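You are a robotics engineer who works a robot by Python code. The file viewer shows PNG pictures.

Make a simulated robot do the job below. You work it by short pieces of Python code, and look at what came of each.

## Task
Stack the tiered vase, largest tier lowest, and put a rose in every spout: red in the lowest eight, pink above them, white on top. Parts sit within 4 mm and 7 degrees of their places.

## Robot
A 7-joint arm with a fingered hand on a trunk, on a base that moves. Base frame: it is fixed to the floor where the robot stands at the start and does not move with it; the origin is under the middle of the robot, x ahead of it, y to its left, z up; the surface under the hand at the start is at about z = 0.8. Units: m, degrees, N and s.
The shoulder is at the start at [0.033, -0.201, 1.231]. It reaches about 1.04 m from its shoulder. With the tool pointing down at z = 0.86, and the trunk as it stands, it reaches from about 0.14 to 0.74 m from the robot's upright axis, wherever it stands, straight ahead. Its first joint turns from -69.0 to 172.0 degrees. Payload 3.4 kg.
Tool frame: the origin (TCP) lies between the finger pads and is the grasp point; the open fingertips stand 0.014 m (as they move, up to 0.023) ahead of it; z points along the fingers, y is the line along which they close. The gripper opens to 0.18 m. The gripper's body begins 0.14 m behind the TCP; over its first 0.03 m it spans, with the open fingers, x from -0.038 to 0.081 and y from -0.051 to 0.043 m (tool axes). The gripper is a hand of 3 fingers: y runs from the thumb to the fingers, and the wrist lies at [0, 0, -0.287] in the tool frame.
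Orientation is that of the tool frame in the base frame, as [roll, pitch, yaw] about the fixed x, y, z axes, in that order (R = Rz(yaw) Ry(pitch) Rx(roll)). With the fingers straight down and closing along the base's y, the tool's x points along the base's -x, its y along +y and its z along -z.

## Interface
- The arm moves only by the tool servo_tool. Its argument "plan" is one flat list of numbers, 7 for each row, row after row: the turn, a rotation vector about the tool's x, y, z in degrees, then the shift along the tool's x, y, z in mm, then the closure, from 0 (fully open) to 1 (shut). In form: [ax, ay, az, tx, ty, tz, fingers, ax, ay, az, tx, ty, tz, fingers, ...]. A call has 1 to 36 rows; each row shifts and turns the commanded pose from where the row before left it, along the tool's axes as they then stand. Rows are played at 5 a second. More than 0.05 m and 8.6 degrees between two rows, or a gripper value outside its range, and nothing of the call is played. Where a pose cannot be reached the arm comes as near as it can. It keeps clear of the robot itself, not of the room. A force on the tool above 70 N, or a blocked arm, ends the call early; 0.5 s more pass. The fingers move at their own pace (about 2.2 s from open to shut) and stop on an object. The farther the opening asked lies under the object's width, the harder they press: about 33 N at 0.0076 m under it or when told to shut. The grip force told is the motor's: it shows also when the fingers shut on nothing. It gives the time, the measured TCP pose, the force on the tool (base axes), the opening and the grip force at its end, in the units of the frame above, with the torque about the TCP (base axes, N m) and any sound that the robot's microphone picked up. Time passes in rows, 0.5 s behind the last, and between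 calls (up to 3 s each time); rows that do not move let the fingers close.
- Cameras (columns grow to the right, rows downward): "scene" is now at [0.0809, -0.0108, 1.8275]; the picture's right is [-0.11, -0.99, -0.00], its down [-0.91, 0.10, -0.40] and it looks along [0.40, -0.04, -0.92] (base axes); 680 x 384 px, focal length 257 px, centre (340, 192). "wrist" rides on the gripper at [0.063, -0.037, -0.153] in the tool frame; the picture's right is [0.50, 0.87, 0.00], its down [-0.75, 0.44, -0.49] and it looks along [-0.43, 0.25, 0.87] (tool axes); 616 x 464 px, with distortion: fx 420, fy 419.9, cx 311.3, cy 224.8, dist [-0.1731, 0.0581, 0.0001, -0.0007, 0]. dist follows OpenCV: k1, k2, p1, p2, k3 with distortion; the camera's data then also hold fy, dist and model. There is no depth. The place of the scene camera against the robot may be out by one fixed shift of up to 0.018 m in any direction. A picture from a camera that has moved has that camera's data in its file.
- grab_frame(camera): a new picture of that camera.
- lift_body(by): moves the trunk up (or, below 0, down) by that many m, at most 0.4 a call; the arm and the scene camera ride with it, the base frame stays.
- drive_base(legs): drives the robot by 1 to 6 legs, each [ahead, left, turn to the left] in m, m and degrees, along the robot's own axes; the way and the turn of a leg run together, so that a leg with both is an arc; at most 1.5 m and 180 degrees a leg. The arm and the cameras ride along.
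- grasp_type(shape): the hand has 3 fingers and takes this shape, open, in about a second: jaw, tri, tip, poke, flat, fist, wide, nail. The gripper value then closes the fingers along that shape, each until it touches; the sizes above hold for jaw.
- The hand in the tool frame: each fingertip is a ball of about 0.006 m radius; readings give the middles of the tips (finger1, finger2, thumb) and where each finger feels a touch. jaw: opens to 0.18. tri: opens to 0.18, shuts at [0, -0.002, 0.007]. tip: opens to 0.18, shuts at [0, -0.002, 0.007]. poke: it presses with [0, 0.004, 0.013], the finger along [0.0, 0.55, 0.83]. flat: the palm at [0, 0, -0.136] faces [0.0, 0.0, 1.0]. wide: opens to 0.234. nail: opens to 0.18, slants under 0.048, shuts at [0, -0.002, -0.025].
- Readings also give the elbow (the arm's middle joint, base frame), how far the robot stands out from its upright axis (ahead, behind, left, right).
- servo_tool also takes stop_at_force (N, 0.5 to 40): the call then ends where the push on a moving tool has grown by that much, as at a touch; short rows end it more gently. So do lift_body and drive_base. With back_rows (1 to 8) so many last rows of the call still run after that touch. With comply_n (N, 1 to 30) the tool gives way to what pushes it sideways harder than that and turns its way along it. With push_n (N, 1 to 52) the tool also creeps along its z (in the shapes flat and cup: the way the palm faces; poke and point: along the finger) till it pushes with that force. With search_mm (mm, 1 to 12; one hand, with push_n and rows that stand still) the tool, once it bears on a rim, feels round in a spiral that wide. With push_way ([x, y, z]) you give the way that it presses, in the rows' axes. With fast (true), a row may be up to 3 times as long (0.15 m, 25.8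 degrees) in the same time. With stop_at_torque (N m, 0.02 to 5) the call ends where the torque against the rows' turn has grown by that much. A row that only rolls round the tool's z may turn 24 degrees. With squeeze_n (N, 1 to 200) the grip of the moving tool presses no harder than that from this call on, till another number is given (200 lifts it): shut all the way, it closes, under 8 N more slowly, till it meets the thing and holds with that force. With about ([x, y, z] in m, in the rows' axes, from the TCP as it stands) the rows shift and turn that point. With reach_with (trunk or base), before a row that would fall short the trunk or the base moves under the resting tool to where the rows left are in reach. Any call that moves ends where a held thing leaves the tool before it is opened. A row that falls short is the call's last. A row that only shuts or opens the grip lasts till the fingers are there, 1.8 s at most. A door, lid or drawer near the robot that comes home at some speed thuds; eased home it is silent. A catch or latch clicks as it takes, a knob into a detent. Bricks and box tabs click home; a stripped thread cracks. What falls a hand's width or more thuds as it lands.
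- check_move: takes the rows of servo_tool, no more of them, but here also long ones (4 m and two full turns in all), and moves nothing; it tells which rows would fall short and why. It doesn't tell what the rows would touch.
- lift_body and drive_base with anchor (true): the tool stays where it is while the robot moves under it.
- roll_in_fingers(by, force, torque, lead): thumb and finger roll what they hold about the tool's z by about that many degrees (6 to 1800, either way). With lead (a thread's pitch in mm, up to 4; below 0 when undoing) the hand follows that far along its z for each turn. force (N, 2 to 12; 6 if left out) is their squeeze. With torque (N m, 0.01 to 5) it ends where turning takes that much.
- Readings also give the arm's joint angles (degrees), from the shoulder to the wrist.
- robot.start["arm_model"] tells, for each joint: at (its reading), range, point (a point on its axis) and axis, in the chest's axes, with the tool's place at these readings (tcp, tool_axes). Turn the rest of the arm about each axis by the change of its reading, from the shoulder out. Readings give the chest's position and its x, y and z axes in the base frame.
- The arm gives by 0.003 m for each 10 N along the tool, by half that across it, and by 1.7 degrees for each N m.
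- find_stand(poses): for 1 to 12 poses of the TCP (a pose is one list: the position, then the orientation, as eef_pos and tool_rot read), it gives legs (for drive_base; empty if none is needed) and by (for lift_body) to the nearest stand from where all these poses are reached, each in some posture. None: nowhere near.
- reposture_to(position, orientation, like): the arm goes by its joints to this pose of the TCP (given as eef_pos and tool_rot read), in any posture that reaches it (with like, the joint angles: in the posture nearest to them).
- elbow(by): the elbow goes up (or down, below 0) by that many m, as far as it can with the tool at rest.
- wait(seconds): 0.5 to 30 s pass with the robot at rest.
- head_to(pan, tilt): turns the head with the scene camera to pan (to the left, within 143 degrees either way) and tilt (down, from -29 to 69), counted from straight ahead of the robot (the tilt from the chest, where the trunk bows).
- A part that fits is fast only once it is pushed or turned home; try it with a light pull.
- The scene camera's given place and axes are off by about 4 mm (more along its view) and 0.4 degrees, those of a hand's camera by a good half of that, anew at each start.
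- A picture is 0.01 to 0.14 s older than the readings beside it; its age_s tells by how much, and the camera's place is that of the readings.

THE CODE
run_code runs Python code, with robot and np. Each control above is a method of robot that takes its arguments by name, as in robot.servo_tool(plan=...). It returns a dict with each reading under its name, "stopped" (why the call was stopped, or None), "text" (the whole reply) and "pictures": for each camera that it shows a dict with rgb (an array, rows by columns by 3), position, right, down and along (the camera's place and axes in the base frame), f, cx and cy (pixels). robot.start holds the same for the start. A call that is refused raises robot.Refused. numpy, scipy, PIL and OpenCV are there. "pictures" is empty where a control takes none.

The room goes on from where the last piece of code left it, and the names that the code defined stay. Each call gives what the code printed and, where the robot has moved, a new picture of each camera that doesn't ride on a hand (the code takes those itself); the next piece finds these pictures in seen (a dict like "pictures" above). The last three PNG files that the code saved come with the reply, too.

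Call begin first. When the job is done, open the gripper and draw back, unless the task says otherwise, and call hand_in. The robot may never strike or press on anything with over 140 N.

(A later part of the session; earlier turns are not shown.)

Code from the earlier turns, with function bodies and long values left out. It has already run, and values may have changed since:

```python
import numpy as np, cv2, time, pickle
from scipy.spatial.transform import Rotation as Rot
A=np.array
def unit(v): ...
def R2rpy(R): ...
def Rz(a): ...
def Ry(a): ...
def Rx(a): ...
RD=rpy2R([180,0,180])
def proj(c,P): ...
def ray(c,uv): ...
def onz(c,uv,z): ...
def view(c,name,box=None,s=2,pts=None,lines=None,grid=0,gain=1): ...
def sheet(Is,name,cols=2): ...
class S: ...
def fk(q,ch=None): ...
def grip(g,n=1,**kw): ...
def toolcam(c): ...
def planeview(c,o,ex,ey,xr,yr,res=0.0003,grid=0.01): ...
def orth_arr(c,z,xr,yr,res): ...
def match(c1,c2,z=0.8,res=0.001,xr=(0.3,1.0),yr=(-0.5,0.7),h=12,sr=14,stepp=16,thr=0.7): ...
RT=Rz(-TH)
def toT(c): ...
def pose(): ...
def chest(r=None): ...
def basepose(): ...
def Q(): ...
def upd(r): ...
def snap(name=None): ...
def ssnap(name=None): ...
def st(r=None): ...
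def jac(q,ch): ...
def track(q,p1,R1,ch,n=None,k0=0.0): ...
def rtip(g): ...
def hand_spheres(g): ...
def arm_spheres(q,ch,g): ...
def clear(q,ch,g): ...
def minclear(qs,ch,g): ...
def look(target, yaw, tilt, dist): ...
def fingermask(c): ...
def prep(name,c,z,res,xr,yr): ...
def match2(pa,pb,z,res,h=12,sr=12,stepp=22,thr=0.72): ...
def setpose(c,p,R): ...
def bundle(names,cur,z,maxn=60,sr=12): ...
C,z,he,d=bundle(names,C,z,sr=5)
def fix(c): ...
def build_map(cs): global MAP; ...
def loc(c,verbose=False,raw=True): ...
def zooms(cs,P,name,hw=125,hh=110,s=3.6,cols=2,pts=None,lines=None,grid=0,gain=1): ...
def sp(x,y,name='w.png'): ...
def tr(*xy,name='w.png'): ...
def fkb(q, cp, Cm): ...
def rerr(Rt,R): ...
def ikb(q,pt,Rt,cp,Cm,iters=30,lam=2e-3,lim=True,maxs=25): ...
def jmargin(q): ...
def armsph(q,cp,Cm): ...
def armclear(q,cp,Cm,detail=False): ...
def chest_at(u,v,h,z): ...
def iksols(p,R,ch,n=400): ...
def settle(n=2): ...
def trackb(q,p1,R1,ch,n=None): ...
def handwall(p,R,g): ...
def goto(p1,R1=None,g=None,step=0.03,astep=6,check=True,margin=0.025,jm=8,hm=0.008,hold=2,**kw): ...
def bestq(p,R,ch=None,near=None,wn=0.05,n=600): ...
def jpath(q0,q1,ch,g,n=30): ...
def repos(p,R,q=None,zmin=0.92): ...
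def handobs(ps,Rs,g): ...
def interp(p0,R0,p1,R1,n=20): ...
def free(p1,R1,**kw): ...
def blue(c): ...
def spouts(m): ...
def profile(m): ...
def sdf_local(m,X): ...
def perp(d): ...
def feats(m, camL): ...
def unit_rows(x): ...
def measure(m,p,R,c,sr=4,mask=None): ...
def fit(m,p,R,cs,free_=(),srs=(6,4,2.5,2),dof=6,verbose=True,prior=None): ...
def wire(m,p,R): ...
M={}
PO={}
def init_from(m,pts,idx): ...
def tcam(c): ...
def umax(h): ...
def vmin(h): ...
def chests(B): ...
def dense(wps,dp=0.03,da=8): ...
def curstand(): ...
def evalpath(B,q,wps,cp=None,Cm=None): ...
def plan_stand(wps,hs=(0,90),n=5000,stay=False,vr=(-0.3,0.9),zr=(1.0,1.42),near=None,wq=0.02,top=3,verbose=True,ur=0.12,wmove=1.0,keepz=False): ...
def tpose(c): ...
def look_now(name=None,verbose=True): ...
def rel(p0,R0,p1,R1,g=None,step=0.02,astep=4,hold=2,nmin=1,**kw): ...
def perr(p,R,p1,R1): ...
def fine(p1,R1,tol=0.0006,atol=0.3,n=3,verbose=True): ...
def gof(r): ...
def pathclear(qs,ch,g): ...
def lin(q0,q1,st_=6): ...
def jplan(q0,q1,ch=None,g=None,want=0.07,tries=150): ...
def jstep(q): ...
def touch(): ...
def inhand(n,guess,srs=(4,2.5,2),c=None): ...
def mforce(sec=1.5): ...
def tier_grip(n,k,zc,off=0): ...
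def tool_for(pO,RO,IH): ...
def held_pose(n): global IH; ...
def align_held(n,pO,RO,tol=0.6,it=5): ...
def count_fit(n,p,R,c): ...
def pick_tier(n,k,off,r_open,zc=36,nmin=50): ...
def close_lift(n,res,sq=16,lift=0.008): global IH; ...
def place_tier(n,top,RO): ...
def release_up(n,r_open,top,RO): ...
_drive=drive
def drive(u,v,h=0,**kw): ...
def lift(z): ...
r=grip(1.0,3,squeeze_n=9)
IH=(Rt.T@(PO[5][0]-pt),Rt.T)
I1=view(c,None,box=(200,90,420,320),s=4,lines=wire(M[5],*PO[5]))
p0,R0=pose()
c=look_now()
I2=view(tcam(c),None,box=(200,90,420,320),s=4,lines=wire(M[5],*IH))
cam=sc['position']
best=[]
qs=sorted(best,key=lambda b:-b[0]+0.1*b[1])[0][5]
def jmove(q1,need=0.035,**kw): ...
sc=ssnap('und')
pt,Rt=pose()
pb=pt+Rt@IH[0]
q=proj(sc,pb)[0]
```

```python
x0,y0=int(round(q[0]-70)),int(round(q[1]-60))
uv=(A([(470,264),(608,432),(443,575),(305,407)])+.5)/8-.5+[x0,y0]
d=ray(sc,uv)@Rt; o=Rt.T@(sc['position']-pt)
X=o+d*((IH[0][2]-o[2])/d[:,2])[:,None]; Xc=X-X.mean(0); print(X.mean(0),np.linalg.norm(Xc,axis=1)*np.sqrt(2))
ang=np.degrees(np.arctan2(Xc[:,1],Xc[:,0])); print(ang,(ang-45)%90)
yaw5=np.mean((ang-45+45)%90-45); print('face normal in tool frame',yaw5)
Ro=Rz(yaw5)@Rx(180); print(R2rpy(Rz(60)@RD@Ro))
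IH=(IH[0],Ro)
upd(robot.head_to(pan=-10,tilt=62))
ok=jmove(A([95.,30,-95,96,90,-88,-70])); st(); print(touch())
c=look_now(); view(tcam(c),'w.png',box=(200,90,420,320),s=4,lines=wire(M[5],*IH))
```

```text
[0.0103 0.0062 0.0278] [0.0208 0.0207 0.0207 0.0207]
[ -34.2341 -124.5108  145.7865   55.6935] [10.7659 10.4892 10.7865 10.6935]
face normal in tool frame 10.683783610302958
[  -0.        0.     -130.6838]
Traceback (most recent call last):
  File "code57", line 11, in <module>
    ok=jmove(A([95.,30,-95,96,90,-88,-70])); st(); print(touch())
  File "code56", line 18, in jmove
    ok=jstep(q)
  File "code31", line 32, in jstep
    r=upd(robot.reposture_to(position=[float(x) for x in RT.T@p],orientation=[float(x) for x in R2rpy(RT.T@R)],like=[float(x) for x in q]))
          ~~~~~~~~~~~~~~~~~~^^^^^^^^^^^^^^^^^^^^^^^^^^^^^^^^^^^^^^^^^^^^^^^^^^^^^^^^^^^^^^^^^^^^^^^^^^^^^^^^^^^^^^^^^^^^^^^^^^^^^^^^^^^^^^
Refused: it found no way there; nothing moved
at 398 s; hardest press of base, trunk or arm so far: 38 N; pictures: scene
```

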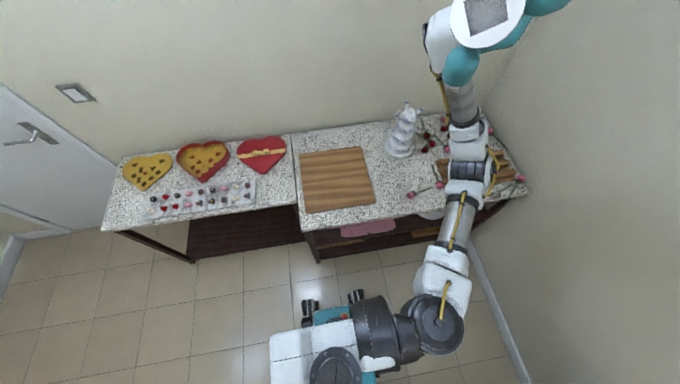

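```python
def jstep(q):
    ch=chest(); p,R,_,_=fk(q,ch)
    try: r=upd(robot.reposture_to(position=[float(x) for x in RT.T@p],orientation=[float(x) for x in R2rpy(RT.T@R)],like=[float(x) for x in q]))
    except robot.Refused as e:
        print('refused',e,q.round(0)); S.refused=True; return False
    S.refused=False
    if r['stopped']: print('STOP',r['stopped']); return False
    JL.append((q.copy(),Q()))
    if np.abs(Q()-q).max()>10: print('posture differs',Q(),q.round(0)); return False
    return True
JL=[]
def jmove(q1,need=0.035,**kw):
    q1=A(q1,float); dev=0.10; mx=120
    for attempt in range(10):
        ch=chest(); path,c_=jplan(Q(),q1,**kw)
        if c_<need: print('NOT MOVED (jmove)',round(c_,3)); return False
        steps=[]
        for a,b in zip(path[:-1],path[1:]):
            for n in range(1,12):
                ok=True; qs=[a+(b-a)*i/n for i in range(n+1)]
                for x,y in zip(qs[:-1],qs[1:]):
                    ps=fkb(lin(x,y,3),*ch)[0]; l=ps[0]+(ps[-1]-ps[0])*np.linspace(0,1,len(ps))[:,None]
                    if np.linalg.norm(ps-l,axis=1).max()>dev or ps[:,2].min()<min(ps[0,2],ps[-1,2])-0.02 or np.abs(x-y).max()>mx: ok=False
                if ok: break
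            steps+=qs[1:]
        for i,q in enumerate(steps):
            ok=jstep(q)
            if S.refused: dev*=0.6; mx*=0.6; break
            if S.r['stopped']: return False
            if i==len(steps)-1: return True
            if not ok: break
    return False
p0,R0=pose(); r=goto(p0-0.12*R0[:,2],R0); st()
ok=jmove(A([95.,30,-95,96,90,-88,-70])); st(); print(ok,touch())
c=look_now(); view(tcam(c),'w.png',box=(200,90,420,320),s=4,lines=wire(M[5],*IH))
```

```text
t 399.6 p [0.2029 0.2603 1.776 ] rpy [-46.8 -51.9  13.9] F [-0.2 -0.4 -0.6] w 0.038 gf 9.2 J [87.4, 39.0, -31.3, 82.5, 11.4, 78.4, -94.0] elb [0.234 0.067 1.334] base [-0.105  0.488  0.3  ] 
posture differs [ 109.6   44.4  -80.9   91.3   74.5   34.5 -108.3] [ 90.  36. -53.  87.  38.  23. -86.]
refused it found no way there; nothing moved [102.  37. -88.  94.  82. -27. -89.]
t 409.7 p [0.519  0.3992 1.0543] rpy [-176.1    0.4 -133.8] F [-0.4  0.  -1.1] w 0.038 gf 8.9 J [92.6, 30.2, -92.1, 96.9, 87.8, -90.0, -69.1] elb [0.269 0.129 1.343] base [-0.105  0.488  0.3  ] 
True {'touch': [[0.018, 0.0095, 0.0057], [-0.0195, 0.0104, 0.0061], [0.0005, -0.0216, 0.0059]]}
loc n 125 d [-1.  -0.2  0.1] [-0.06 -0.09  0.03] res px 0.1
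at 410 s; hardest press of base, trunk or arm so far: 38 N; pictures: scene, w.png
```

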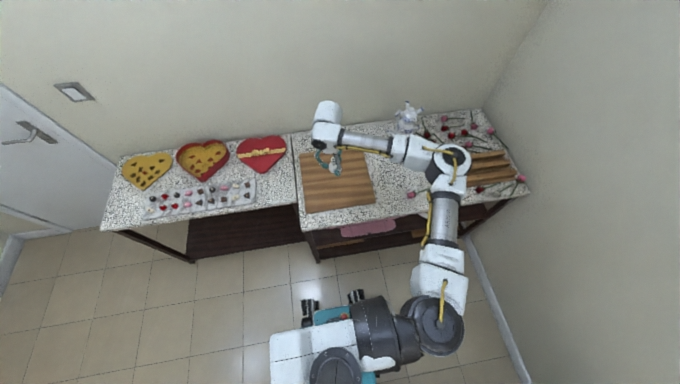

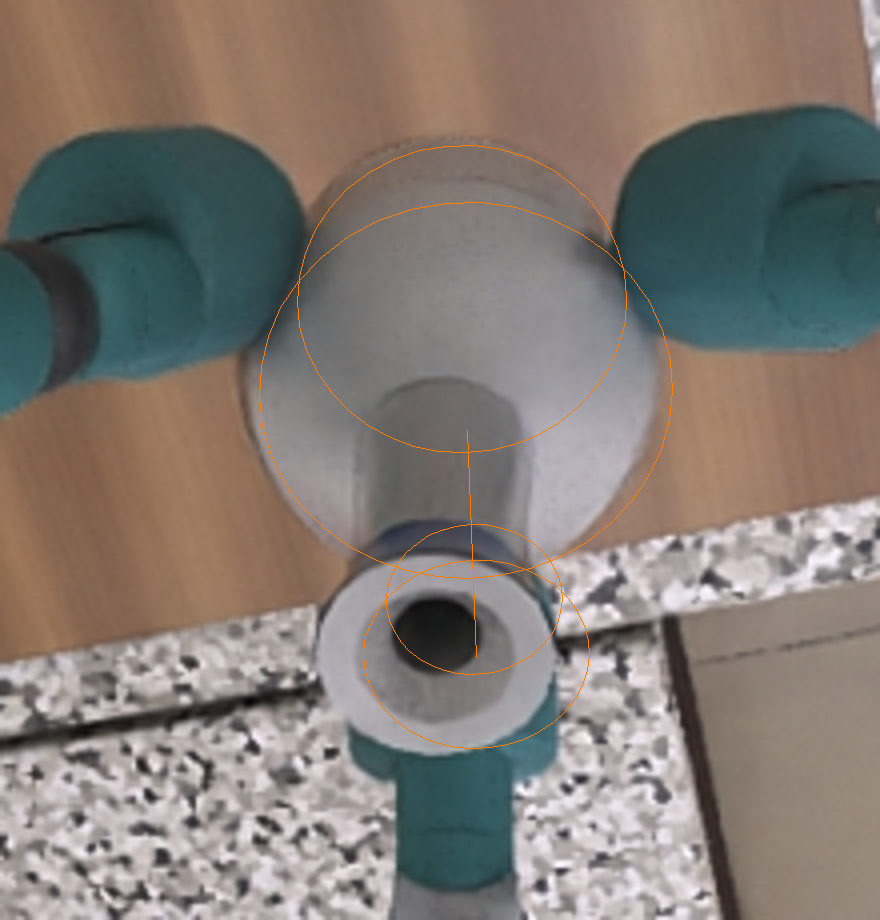

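```python
pO=A([0.53,0.38,0.808]); RO=Rz(-90)
p1,R1=tool_for(pO,RO,IH); print(R2rpy(R1))
cands=[tool_for(pO,Rz(a),IH) for a in (0,90,180,270)]; k=int(np.argmin([Rot.from_matrix(r@pose()[1].T).magnitude() for _,r in cands])); p1,R1=cands[k]; RO=Rz(90*k); print(k,R2rpy(R1))
assert goto(p1+[0,0,0.012],R1,step=0.02); 
p0,R0=pose(); r=rel(p0,R0,p0+[0,0,-0.015],R0,step=0.001,stop_at_force=2.0); st()
grip(gof(0.031),3,squeeze_n=4); settle(3)
c=look_now('t5a'); I1=view(c,None,box=(200,90,420,320),s=4,lines=wire(M[5],pO,np.eye(3)))
M[5]['ro']=9.2; M[5]['rl']=7.6
m_,p,R=fit(M[5],pO,np.eye(3),[c],srs=(8,4,2),dof=4)
I2=view(c,None,box=(200,90,420,320),s=4,lines=wire(M[5],p,np.eye(3))); sheet([I1,I2],'w.png'); print(tpose(c)[0])
```

```text
[180.       0.     -79.3162]
2 [-180.        0.     -169.3162]
STOP stopped in row 16: the force on the tool changed by as much as was asked; the commanded pose now lies on the row's line, as far along as the tool got
t 416.2 p [0.5302 0.3782 0.8355] rpy [-179.9   -0.2 -169.4] F [-0.6  1.5 -0.5] w 0.0371 gf 9.1 J [73.8, 26.7, -97.0, 81.3, 76.9, -74.0, -42.8] elb [0.262 0.149 1.23 ] base [-0.105  0.488  0.3  ] stopped in row 16: the force on the tool changed by as much as was asked; the commanded pose now lies on the row's line, as far along as the tool got
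loc n 24 d [ 0.2 -0.1  0.1] [0.1  0.04 0.18] res px 0.08
fit n [1] res 0.0 p [529.2 378.7 807.2] rpy [ 0. -0. -0.] tilt 0.0 {}
[0.5303 0.3784 0.835 ]
at 419 s; hardest press of base, trunk or arm so far: 38 N; pictures: scene, w.png
```

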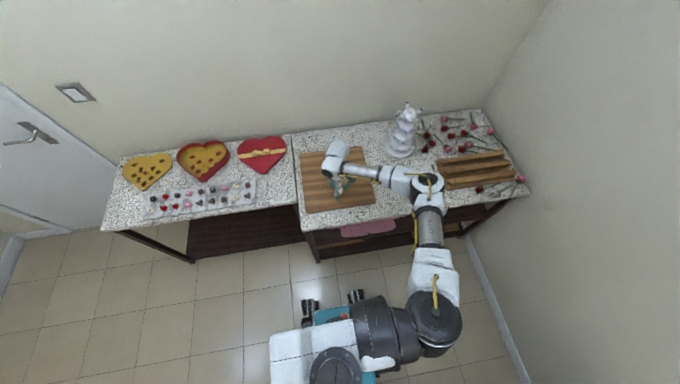

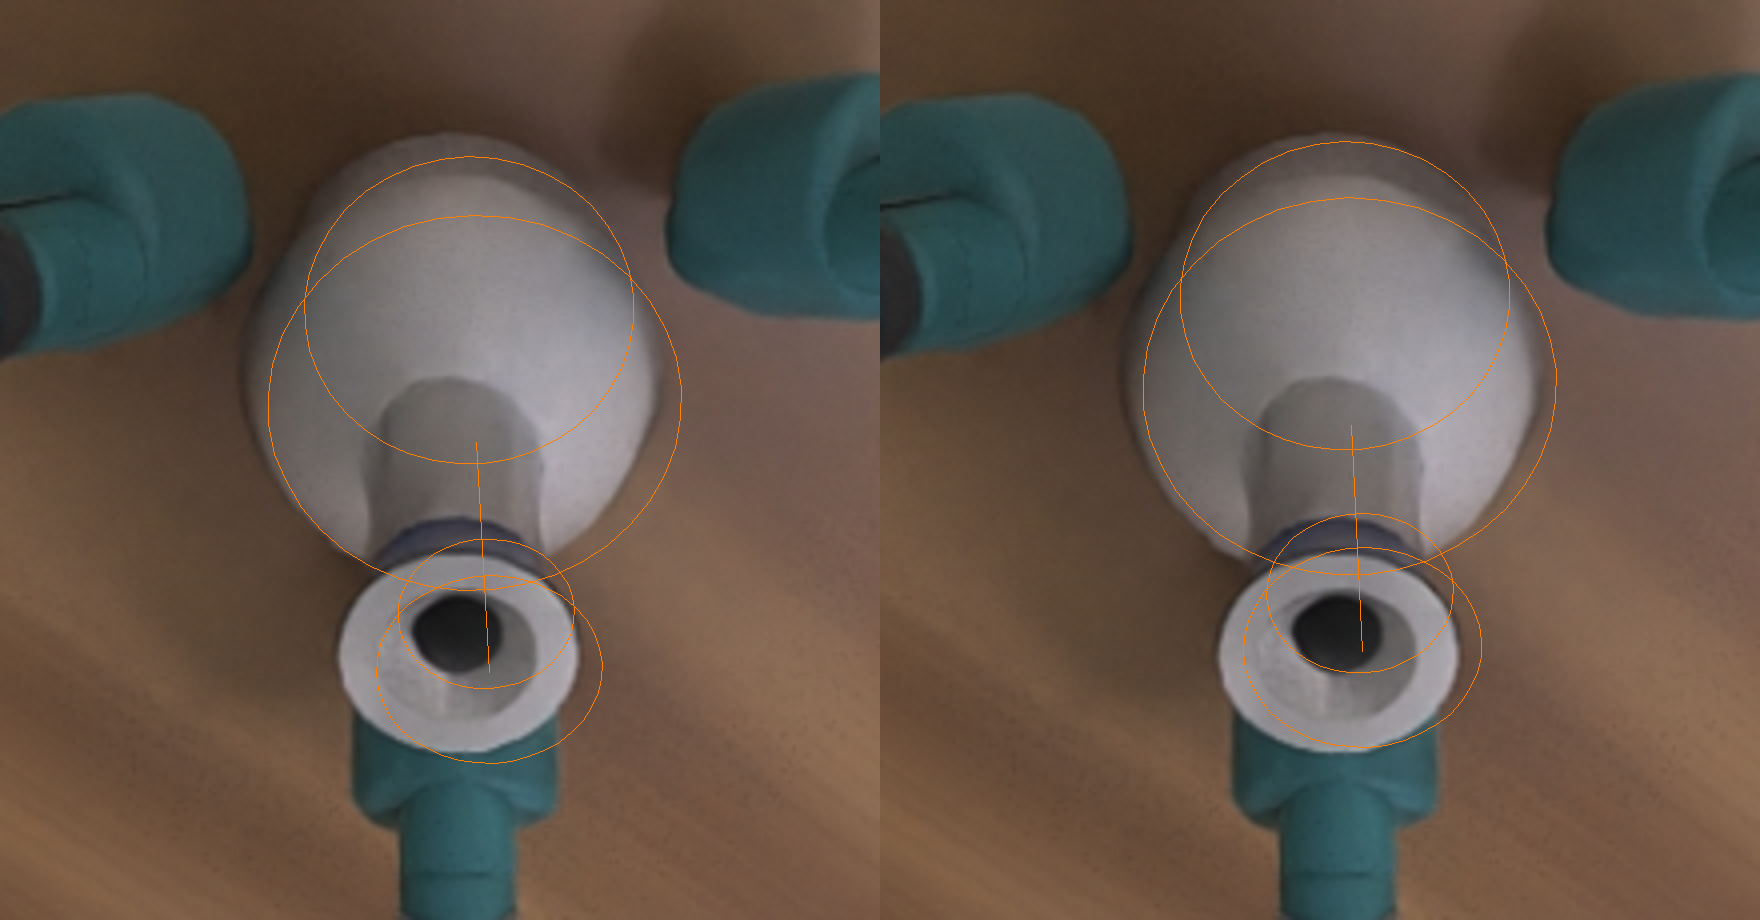

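```python
def throat(c,guess,rad=22):
    g=c['rgb'].astype(np.float32).mean(2); x,y=[int(round(v)) for v in guess]
    sub=g[y-rad:y+rad+1,x-rad:x+rad+1]; lo=np.percentile(sub,3); m=(sub<lo+0.4*(np.percentile(sub,80)-lo)).astype(np.uint8)
    n,lab,stt,cen=cv2.connectedComponentsWithStats(m); k=min([i for i in range(1,n) if stt[i,4]>15],key=lambda i:np.hypot(*(cen[i]-rad)))
    return cen[k]+[x-rad,y-rad],stt[k,4]
c0=S.c; pt,Rt=tpose(c0)
pm=onz(c0,(314.4,252.9),0.808+0.0728); print('mouth',pm,'tool',pt, Rt.T@(pm-pt), throat(c0,(314,248)))
grip(1.0,3,squeeze_n=4); r=grip(1.0,3,squeeze_n=9); print(r['fingertips'],touch())
c1=look_now(); print(throat(c1,(314,248)))
p0,R0=pose(); rel(p0,R0,p0+[0,0,0.01],R0,step=0.002); assert goto(p0+[0,0,0.12],R0,step=0.012)
c2=look_now(); print(throat(c2,(314,248)),S.r['fingertips'])
IH=(Rt.T@(A([pm[0],pm[1],0.808])-pt),Rt.T@Rz(np.degrees(np.arctan2(*(Rt@Ro)[[1,0],0]))))
print(IH[0],R2rpy(IH[1]))
sheet([view(tcam(c),None,box=(200,90,420,320),s=4,lines=wire(M[5],*IH)) for c in (c0,c2)],'w.png')
```

```text
mouth [0.5301 0.377  0.8808] tool [0.5303 0.3784 0.835 ] [ 0.0006 -0.0013 -0.0458] (array([314.3073, 247.5447]), np.int32(358))
[[0.0223, 0.0135, 0.0072], [-0.0208, 0.0133, 0.007], [-0.0006, -0.0259, 0.0067]] {'touch': [[0.0186, 0.0109, 0.0066], [-0.0175, 0.0111, 0.0057], [0.0001, -0.0215, 0.006]]}
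loc: few matches 11
(array([317.8455, 251.3303]), np.int32(330))
loc n 110 d [-0.1 -0.8  0.5] [ 0.06 -0.   -0.03] res px 0.1
(array([319.0922, 250.9424]), np.int32(347)) [[0.0223, 0.0135, 0.0072], [-0.0208, 0.0133, 0.007], [0.0002, -0.0236, 0.007]]
[ 0.0003 -0.0013  0.027 ] [179.9761  -0.1974  10.6839]
at 425 s; hardest press of base, trunk or arm so far: 38 N; pictures: scene, w.png
```

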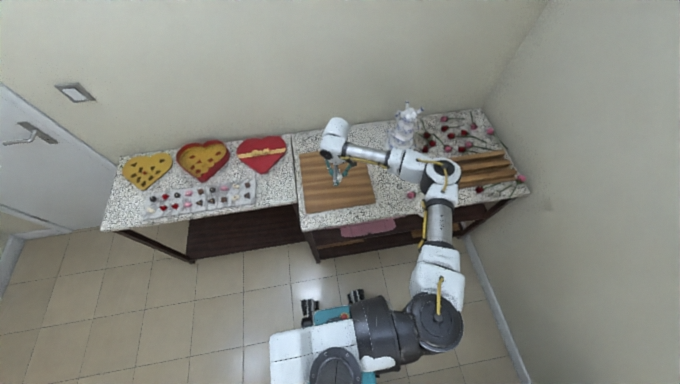

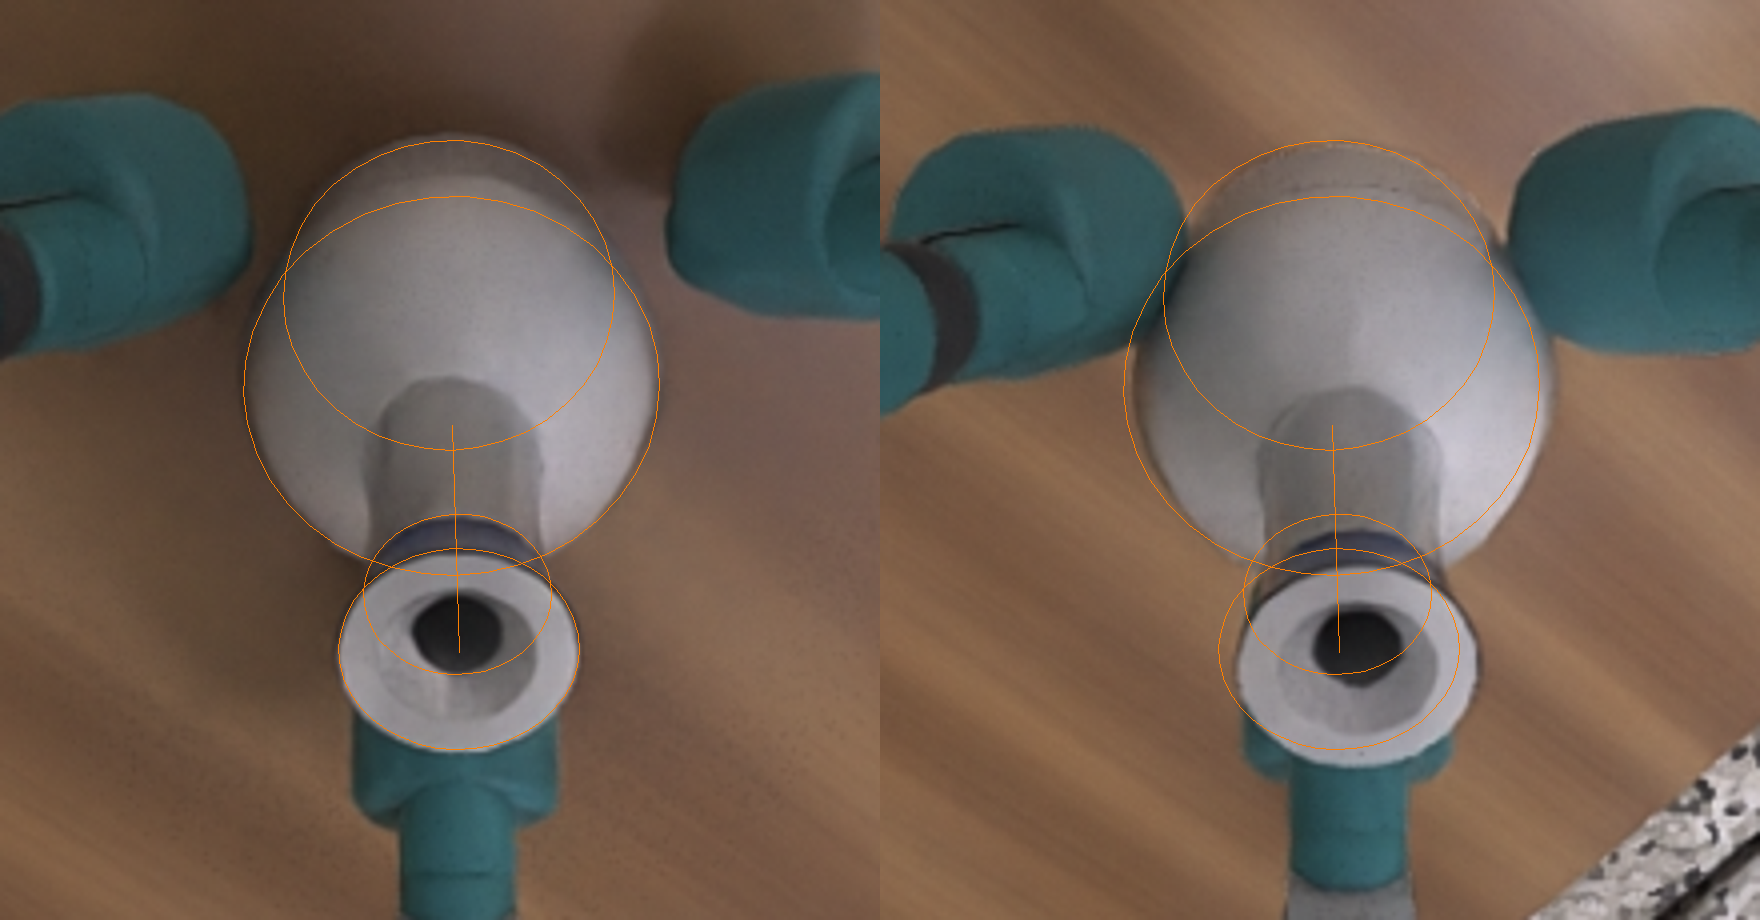

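```python
def top_inhand(c):
    global IH
    uv,a=throat(c,(318,251)); t=tcam(c); mo=uv+A([0.1,5.35])
    pm=onz(t,mo,IH[0][2]-0.0728); IH=(A([pm[0],pm[1],IH[0][2]]),IH[1]); return IH
print(top_inhand(c2)[0])
top=A([*PO[4][0][:2],1.0555]); RO=Rz(180.3)
pP,RP=tool_for(top,RO,IH); print(pP,R2rpy(RP))
P=plan_stand([(pP+[0,0,0.06],RP),(pP,RP)],hs=(0,),near=Q(),zr=(1.3,1.42))
p0,R0=pose(); assert goto([0.53,0.32,1.05],RP)
lift(1.41); st()
```

```text
[0.0002 0.0006 0.027 ]
[0.754  0.0068 1.0825] [ 179.9869   -0.1984 -169.0162]
B [0.095 0.13  0.    1.384] q0 [ 107.   28. -105.   86.  104.  -83.  -46.] q1 [ 103.   28. -108.   86.  100.  -78.  -45.] jm 32 cl 0.102 jump 2 sc 49.7
B [0.095 0.13  0.    1.392] q0 [ 107.   28. -105.   86.  103.  -82.  -46.] q1 [ 102.   28. -108.   86.  100.  -78.  -45.] jm 33 cl 0.102 jump 2 sc 49.7
B [0.095 0.104 0.    1.337] q0 [ 113.   24. -108.   83.  110.  -84.  -46.] q1 [ 109.   24. -110.   85.  107.  -79.  -45.] jm 31 cl 0.095 jump 2 sc 49.7
t 428.2 p [0.5315 0.3199 1.1168] rpy [ 179.9   -0.2 -168.9] F [ 0.4 -0.8 -0.2] w 0.0379 gf 9.0 J [73.0, 33.8, -65.6, 92.3, 75.8, -104.9, -47.2] elb [0.247 0.105 1.323] base [-0.105  0.488  0.3  ]
at 428 s; hardest press of base, trunk or arm so far: 38 N; pictures: scene
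```

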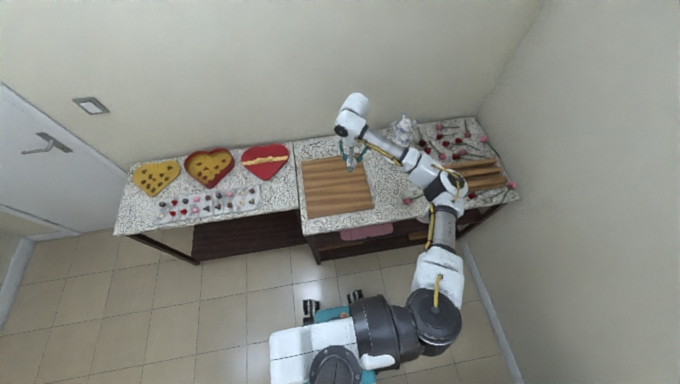

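```python
upd(robot.elbow(by=0.12)); st()
assert goto([0.52,0.33,1.15],RP); st()
drive(0.085,0.19); st()
assert goto(pP+[-0.03,0.0,0.055],RP,step=0.015); st()
c=look_now('s4b'); print([count_fit(j,*PO[j],c) for j in (1,2,3,4)]); _,p,R=fit(M[4],*PO[4],[c,C['s4']],srs=(3,2),dof=4); PO[4]=(p,R)
top=A([*p[:2],1.0555])
print(top_inhand(c)[0])
def held_pose(n):
    global IH
    c=look_now(verbose=False)
    if n==5: top_inhand(c)
    else: _,p,R=fit(M[n],IH[0],IH[1],[tcam(c)],srs=(3,2),verbose=False); IH=(p,R)
    pt,Rt=tpose(c); return pt+Rt@IH[0],Rt@IH[1],pt,Rt
pP,RP=tool_for(top,RO,IH); assert goto(pP+[0,0,0.03],RP,step=0.01)
p,R,pt,Rt=align_held(5,top+[0,0,0.016],RO,tol=0.5)
view(S.c,'w.png',s=2,lines=wire(M[5],p,R)+wire(M[4],*PO[4]))
```

```text
t 429.8 p [0.5316 0.3199 1.1162] rpy [ 180.    -0.2 -168.9] F [ 0.  -0.5 -0.2] w 0.0379 gf 9.0 J [90.7, 36.7, -95.8, 92.2, 90.2, -84.8, -45.3] elb [0.244 0.09  1.442] base [-0.105  0.488  0.3  ] 
t 430.7 p [0.5193 0.3282 1.1513] rpy [ 180.    -0.1 -168.9] F [ 0.   0.1 -0.7] w 0.0379 gf 9.3 J [93.6, 37.5, -93.5, 95.4, 92.5, -88.5, -42.9] elb [0.245 0.085 1.45 ] base [-0.105  0.488  0.3  ] 
t 435.4 p [0.711  0.0232 1.1495] rpy [ 179.6   -0.2 -169.1] F [-1.  -0.8 -0.6] w 0.0393 gf 9.6 J [93.5, 37.1, -93.4, 95.1, 92.7, -88.8, -42.6] elb [ 0.436 -0.211  1.448] base [0.091 0.194 0.4  ] 
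goto error [-0.0019  0.0126  0.0027] 0.8281084860511243
t 437.6 p [0.722  0.0193 1.1402] rpy [-179.2   -0.3 -168.9] F [-0.6 -0.  -0.4] w 0.0388 gf 8.8 J [93.2, 37.3, -93.6, 92.5, 91.9, -88.9, -45.7] elb [ 0.435 -0.214  1.438] base [0.086 0.196 0.5  ] 
loc n 370 d [-0.3  1.   0.4] [ 0.02  0.   -0.06] res px 0.04
[41, 39, 42, 63]
fit n [62, 126] res 0.12 p [753.6   7.3 991.4] rpy [ 0.  -0.   0.1] tilt 0.0 {}
[-0.001   0.0014  0.027 ]
 held err [-0.  -3.3 13.4] [ 0.21 -0.09  0.03] nloc 336
 held err [0.1 0.4 0.1] [ 0.2  -0.11  0.03] nloc 339
at 442 s; hardest press of base, trunk or arm so far: 38 N; pictures: scene, w.png
```

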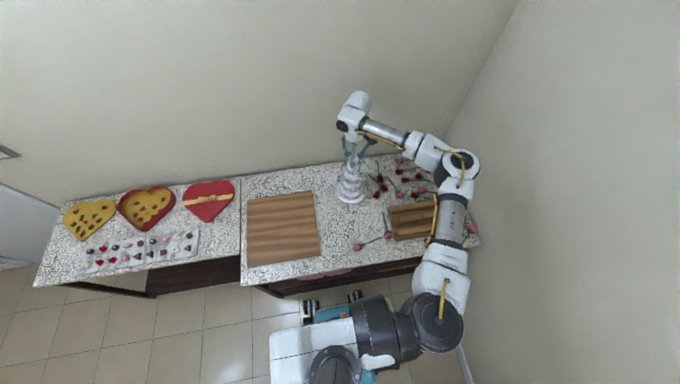

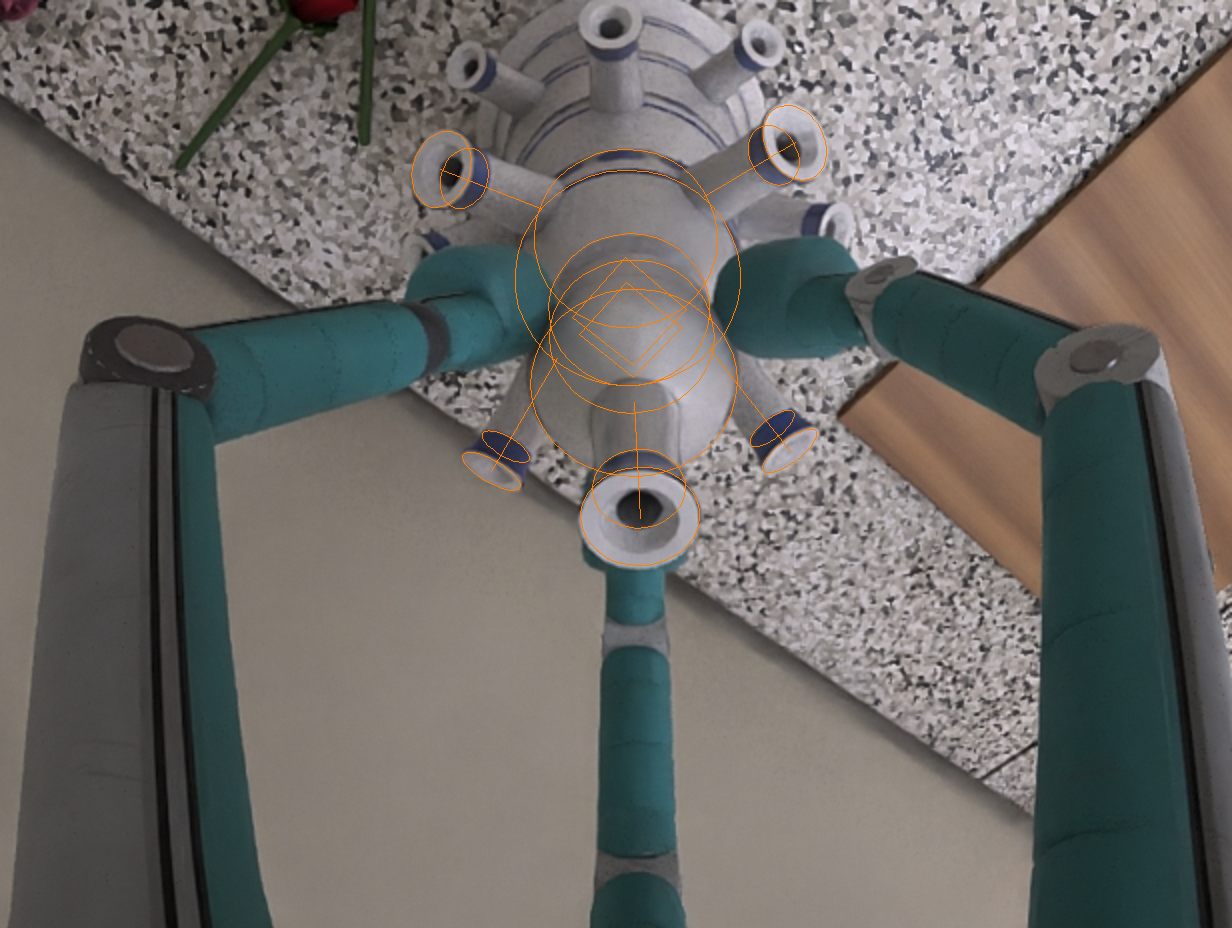

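```python
p,R,pt,Rt=held_pose(5); print(perr(p,R,top,RO))
r=rel(pt,Rt,pt+A([top[0]-p[0],top[1]-p[1],-(p[2]-top[2])-0.002]),Rt,step=0.001,stop_at_force=2.5); st()
p,R,pt,Rt=held_pose(5); print(perr(p,R,top,RO),mforce(),IH[0])
view(S.c,'w.png',box=(200,90,420,320),s=4,lines=wire(M[5],top,RO))
```

```text
(array([ 0.1,  0.4, 16.1]), array([ 0.2 , -0.11,  0.03]))
STOP stopped in row 21: the force on the tool changed by as much as was asked; the commanded pose now lies on the row's line, as far along as the tool got
t 446.1 p [0.7542 0.0069 1.0807] rpy [ 179.7    0.  -169. ] F [-1.4  0.1 -0.2] w 0.0386 gf 9.6 J [88.7, 34.2, -94.0, 83.5, 89.4, -85.2, -51.3] elb [ 0.446 -0.198  1.403] base [0.087 0.195 0.   ] stopped in row 21: the force on the tool changed by as much as was asked; the commanded pose now lies on the row's line, as far along as the tool got
(array([ 0.8,  0.5, -2. ]), array([ 0.21, -0.06,  0.01])) [-0.6601  0.1214 -0.59  ] [-0.0008  0.0012  0.027 ]
at 448 s; hardest press of base, trunk or arm so far: 38 N; pictures: scene, w.png
```

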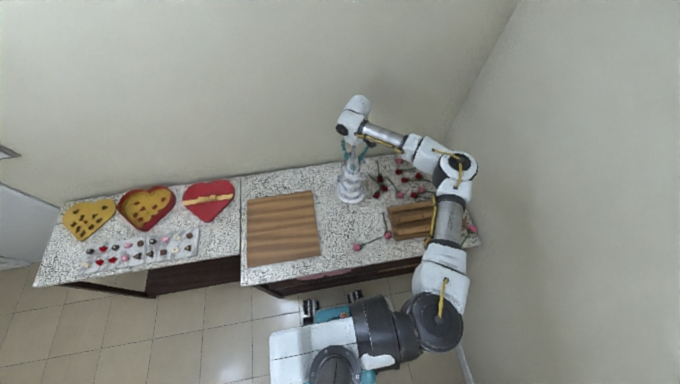

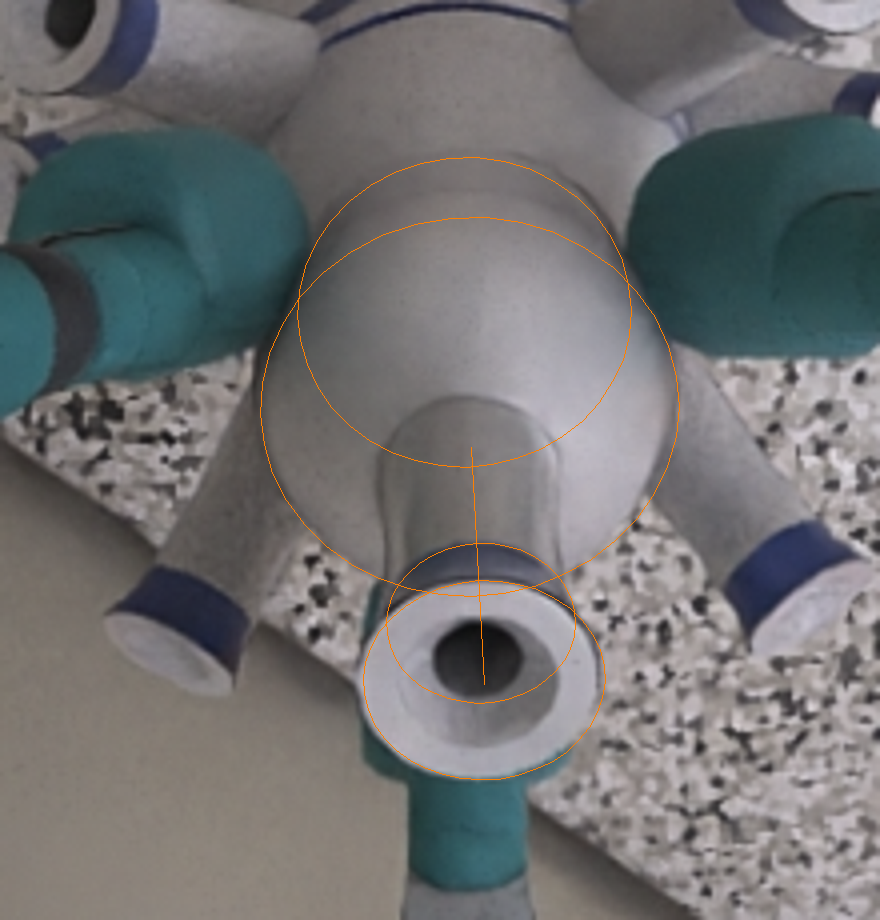

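```python
grip(gof(0.036),3); print(touch())
p0,R0=pose(); r=rel(p0,R0,p0+[0,0,0.08],R0,step=0.004,stop_at_force=2.5); st()
OBST=[(0.753,0.0075,0.1,1.0),(0.753,0.0075,0.065,1.07),(0.753,0.0075,0.022,1.13)]
PO[5]=(top.copy(),np.eye(3))
r=goto(p0+[-0.15,0,0.10],R0,g=0.0); settle(5)
p,R=look([0.753,0.007,1.0],-25,42,0.42); print(p); r=free(p,R); settle(5); st()
c1=look_now('v1')
p,R=look([0.753,0.007,1.0],25,42,0.42); print(p); r=free(p,R); settle(5); st()
c2=look_now('v2')
for n in (1,2,3,4):
    _,p,R=fit(M[n],*PO[n],[c1,c2],srs=(2.5,2),dof=4)
_,p,R=fit(M[5],*PO[5],[c1,c2],srs=(3,2),dof=4)
def allwire(): return sum([wire(M[n],*PO[n]) for n in (1,2,3,4,5)],[])
zooms([c1,c2],[0.753,0.007,0.98],'w.png',hw=140,hh=170,s=3)
```

```text
{}
t 453.8 p [0.7547 0.0071 1.1601] rpy [ 179.7    0.  -169. ] F [0.2 0.2 0. ] w 0.0595 gf 0.0 J [94.5, 34.4, -91.2, 83.6, 93.4, -91.7, -51.4] elb [ 0.447 -0.194  1.439] base [0.087 0.195 0.   ] 
[ 0.5768 -0.0079  1.1791]
t 459.7 p [ 0.5784 -0.0094  1.1785] rpy [173.5  11.  154.3] F [-0.1  0.  -0.1] w 0.1796 gf 0.0 J [95.0, 60.5, -89.3, 135.3, 83.1, -87.7, 10.4] elb [ 0.327 -0.324  1.432] base [0.087 0.195 0.   ] 
loc n 403 d [-0.4  0.6 -0.6] [ 0.06 -0.03 -0.08] res px 0.04
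[ 0.6512 -0.1375  1.1791]
t 463.2 p [ 0.6511 -0.1357  1.1789] rpy [ 173.6   10.4 -155.6] F [-0.6 -0.5 -0.4] w 0.1797 gf 0.1 J [93.6, 67.3, -86.4, 110.0, 96.0, -84.1, -71.7] elb [ 0.289 -0.348  1.429] base [0.087 0.195 0.   ] 
loc n 501 d [ 0.   0.4 -0.2] [ 0.05  0.   -0.05] res px 0.04
fit n [56, 64] res 0.21 p [753.    7.2 800. ] rpy [0. 0. 0.] tilt 0.0 {}
fit n [60, 63] res 0.18 p [753.5   7.4 863.5] rpy [ 0.4 -0.1  0. ] tilt 0.4 {}
fit n [59, 74] res 0.23 p [753.1   6.8 927.8] rpy [-0.  -0.   0.1] tilt 0.0 {}
fit n [95, 102] res 0.18 p [753.4   7.  991.8] rpy [ 0.  -0.   0.3] tilt 0.0 {}
fit n [15, 14] res 0.08 p [ 753.6    6.6 1056.2] rpy [ 0.  -0.   0.1] tilt 0.0 {}
at 463 s; hardest press of base, trunk or arm so far: 38 N; pictures: scene, w.png
```

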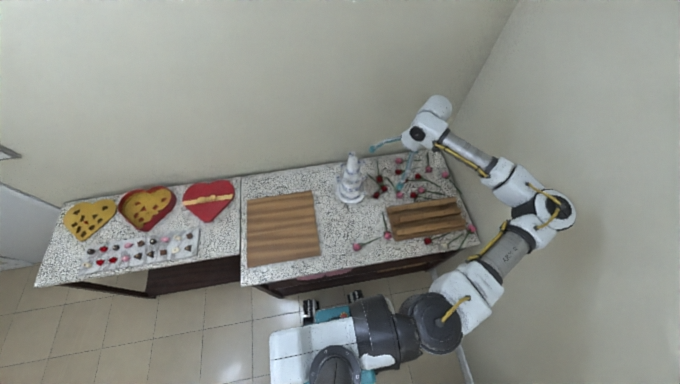

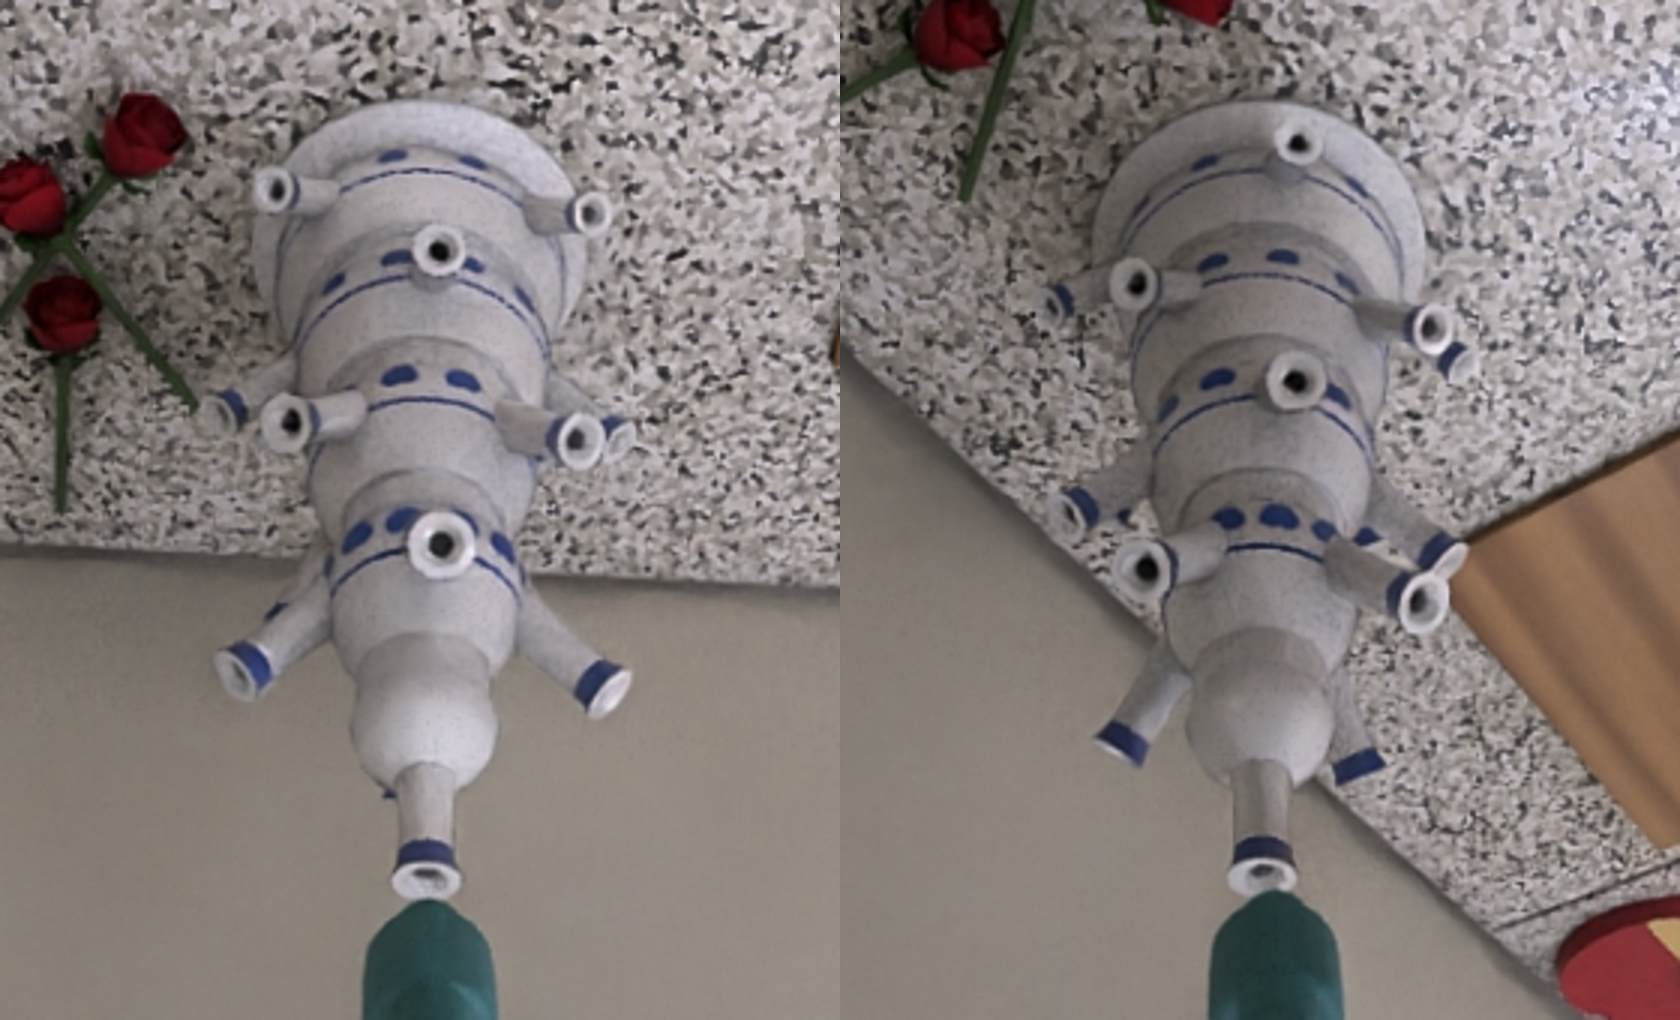

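```python
VB=A([0.7533,0.0071,0.8])
for n in (1,2,3,4,5): PO[n]=(VB+[0,0,0.064*(n-1)],Rz(0.1))
def calm(maxn=6):
    last=pose()[0]
    for i in range(maxn):
        upd(robot.wait(seconds=0.7)); p=pose()[0]
        if np.linalg.norm(p-last)<0.0012: break
        last=p
def drive(u,v,h=0,**kw):
    r=_drive(u,v,h,**kw); upd(robot.wait(seconds=1.5)); calm(); return r
def drive_clear(q,B0,B1,g):
    # clearance of the arm while the base goes from B0 to B1 (turn first, then shift)
    cp,Cm=chest(); b=basepose(); lp=Rz(-b[2])@(cp-[b[0],b[1],0]); lR=Rz(-b[2])@Cm; out=9
    seq=[(B0[0],B0[1],h) for h in np.linspace(B0[2],B1[2],int(abs(B1[2]-B0[2])/5)+1)]+[(*(A(B0[:2])+(A(B1[:2])-B0[:2])*t),B1[2]) for t in np.linspace(0,1,int(np.hypot(B1[0]-B0[0],B1[1]-B0[1])/0.02)+2)]
    for u,v,h in seq: out=min(out,pathclear(q[None],(A([u,v,0])+Rz(h)@lp,Rz(h)@lR),g)[0])
    return out
p0,R0=pose()
assert goto([0.58,-0.06,1.16],Rz(0)@RD); st()
views=[([0.76,-0.20,0.8],-30,10,0.40),([0.78,-0.36,0.8],-60,15,0.40),([0.50,-0.38,0.8],-90,20,0.40),([0.50,-0.10,0.8],-60,5,0.40)]
for v in views:
    p,R=look(*v); print(p,pathclear(Q()[None],chest(),0)); plan_stand([(p,R),(p+[0,0,0.01],R)],hs=(0,),keepz=True,near=Q(),top=1,vr=(-0.3,0.4))
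```

```text
t 464.9 p [ 0.5804 -0.0617  1.1603] rpy [-179.9    0.4  179.8] F [-0.8  0.1  0.4] w 0.1797 gf 0.1 J [98.6, 60.5, -92.9, 123.2, 95.5, -91.7, -26.8] elb [ 0.326 -0.327  1.437] base [0.087 0.195 0.   ] 
[ 0.7084 -0.1995  1.0259] [0.0659]
B [ 0.095 -0.066  0.     1.405] q0 [  98.   18. -117.   67.  119.  -84.  -19.] q1 [  99.   19. -116.   67.  119.  -85.  -19.] jm 30 cl 0.076 jump 1 sc 48.3
[ 0.7187 -0.324   1.0205] [0.0659]
B [0.095 0.067 0.    1.405] q0 [  97.   42. -115.   63.  114.  -82.  -14.] q1 [  98.   43. -115.   64.  114.  -83.  -14.] jm 32 cl 0.096 jump 1 sc 50.8
[ 0.4555 -0.3018  1.0135] [0.0659]
B [0.07  0.219 0.    1.405] q0 [  97.   91. -109.  110.   94.  -78.   18.] q1 [  97.   92. -108.  111.   95.  -79.   18.] jm 33 cl 0.102 jump 2 sc 51.5
[ 0.4728 -0.0837  1.0295] [0.0659]
B [0.051 0.2   0.    1.405] q0 [  96.   64. -108.  111.  110.  -82.   13.] q1 [  97.   64. -107.  112.  111.  -83.   14.] jm 32 cl 0.136 jump 1 sc 52.0
at 465 s; hardest press of base, trunk or arm so far: 38 N; pictures: scene
```

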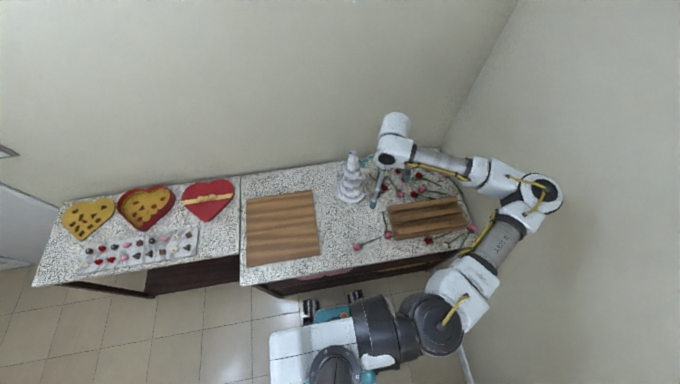

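```python
def viewat(nm,v,**kw):
    p,R=look(*v); r=free(p,R,margin=0.04,**kw)
    if r is None: return None
    calm(); st(); return look_now(nm)
viewat('r3',views[3]); viewat('r2',views[2])
assert free([0.62,-0.2,1.05],Rz(-45)@RD,margin=0.04)
print(drive_clear(Q(),basepose(),[0.085,0.08,0],0)); 
if drive_clear(Q(),basepose(),[0.085,0.08,0],0)>0.03:
    drive(0.085,0.08); st()
    viewat('r1',views[1]); viewat('r0',views[0])
sheet([view(C[k],None,s=1.5) for k in ('r0','r1','r2','r3') if k in C],'w.png')
```

```text
t 468.2 p [ 0.4713 -0.0837  1.0299] rpy [-166.9  -21.1  117.8] F [-0.8  0.3  0.5] w 0.1797 gf 0.1 J [85.2, 67.2, -98.6, 117.8, 106.4, -84.1, 18.1] elb [ 0.288 -0.344  1.39 ] base [0.087 0.195 0.   ] 
loc n 511 d [-0.1  0.1 -0.5] [0.08 0.02 0.  ] res px 0.04
t 471.2 p [ 0.455  -0.3002  1.0149] rpy [-175.2   -8.2   89.5] F [-0.1  0.2 -0.1] w 0.1797 gf 0.2 J [80.4, 92.3, -96.2, 116.6, 92.5, -76.6, 23.4] elb [ 0.126 -0.394  1.404] base [0.087 0.195 0.   ] 
loc n 229 d [ 1.6  1.4 -1. ] [-0.11 -0.02 -0.07] res px 0.07
0.0012314978130167908
at 474 s; hardest press of base, trunk or arm so far: 38 N; pictures: scene, w.png
```

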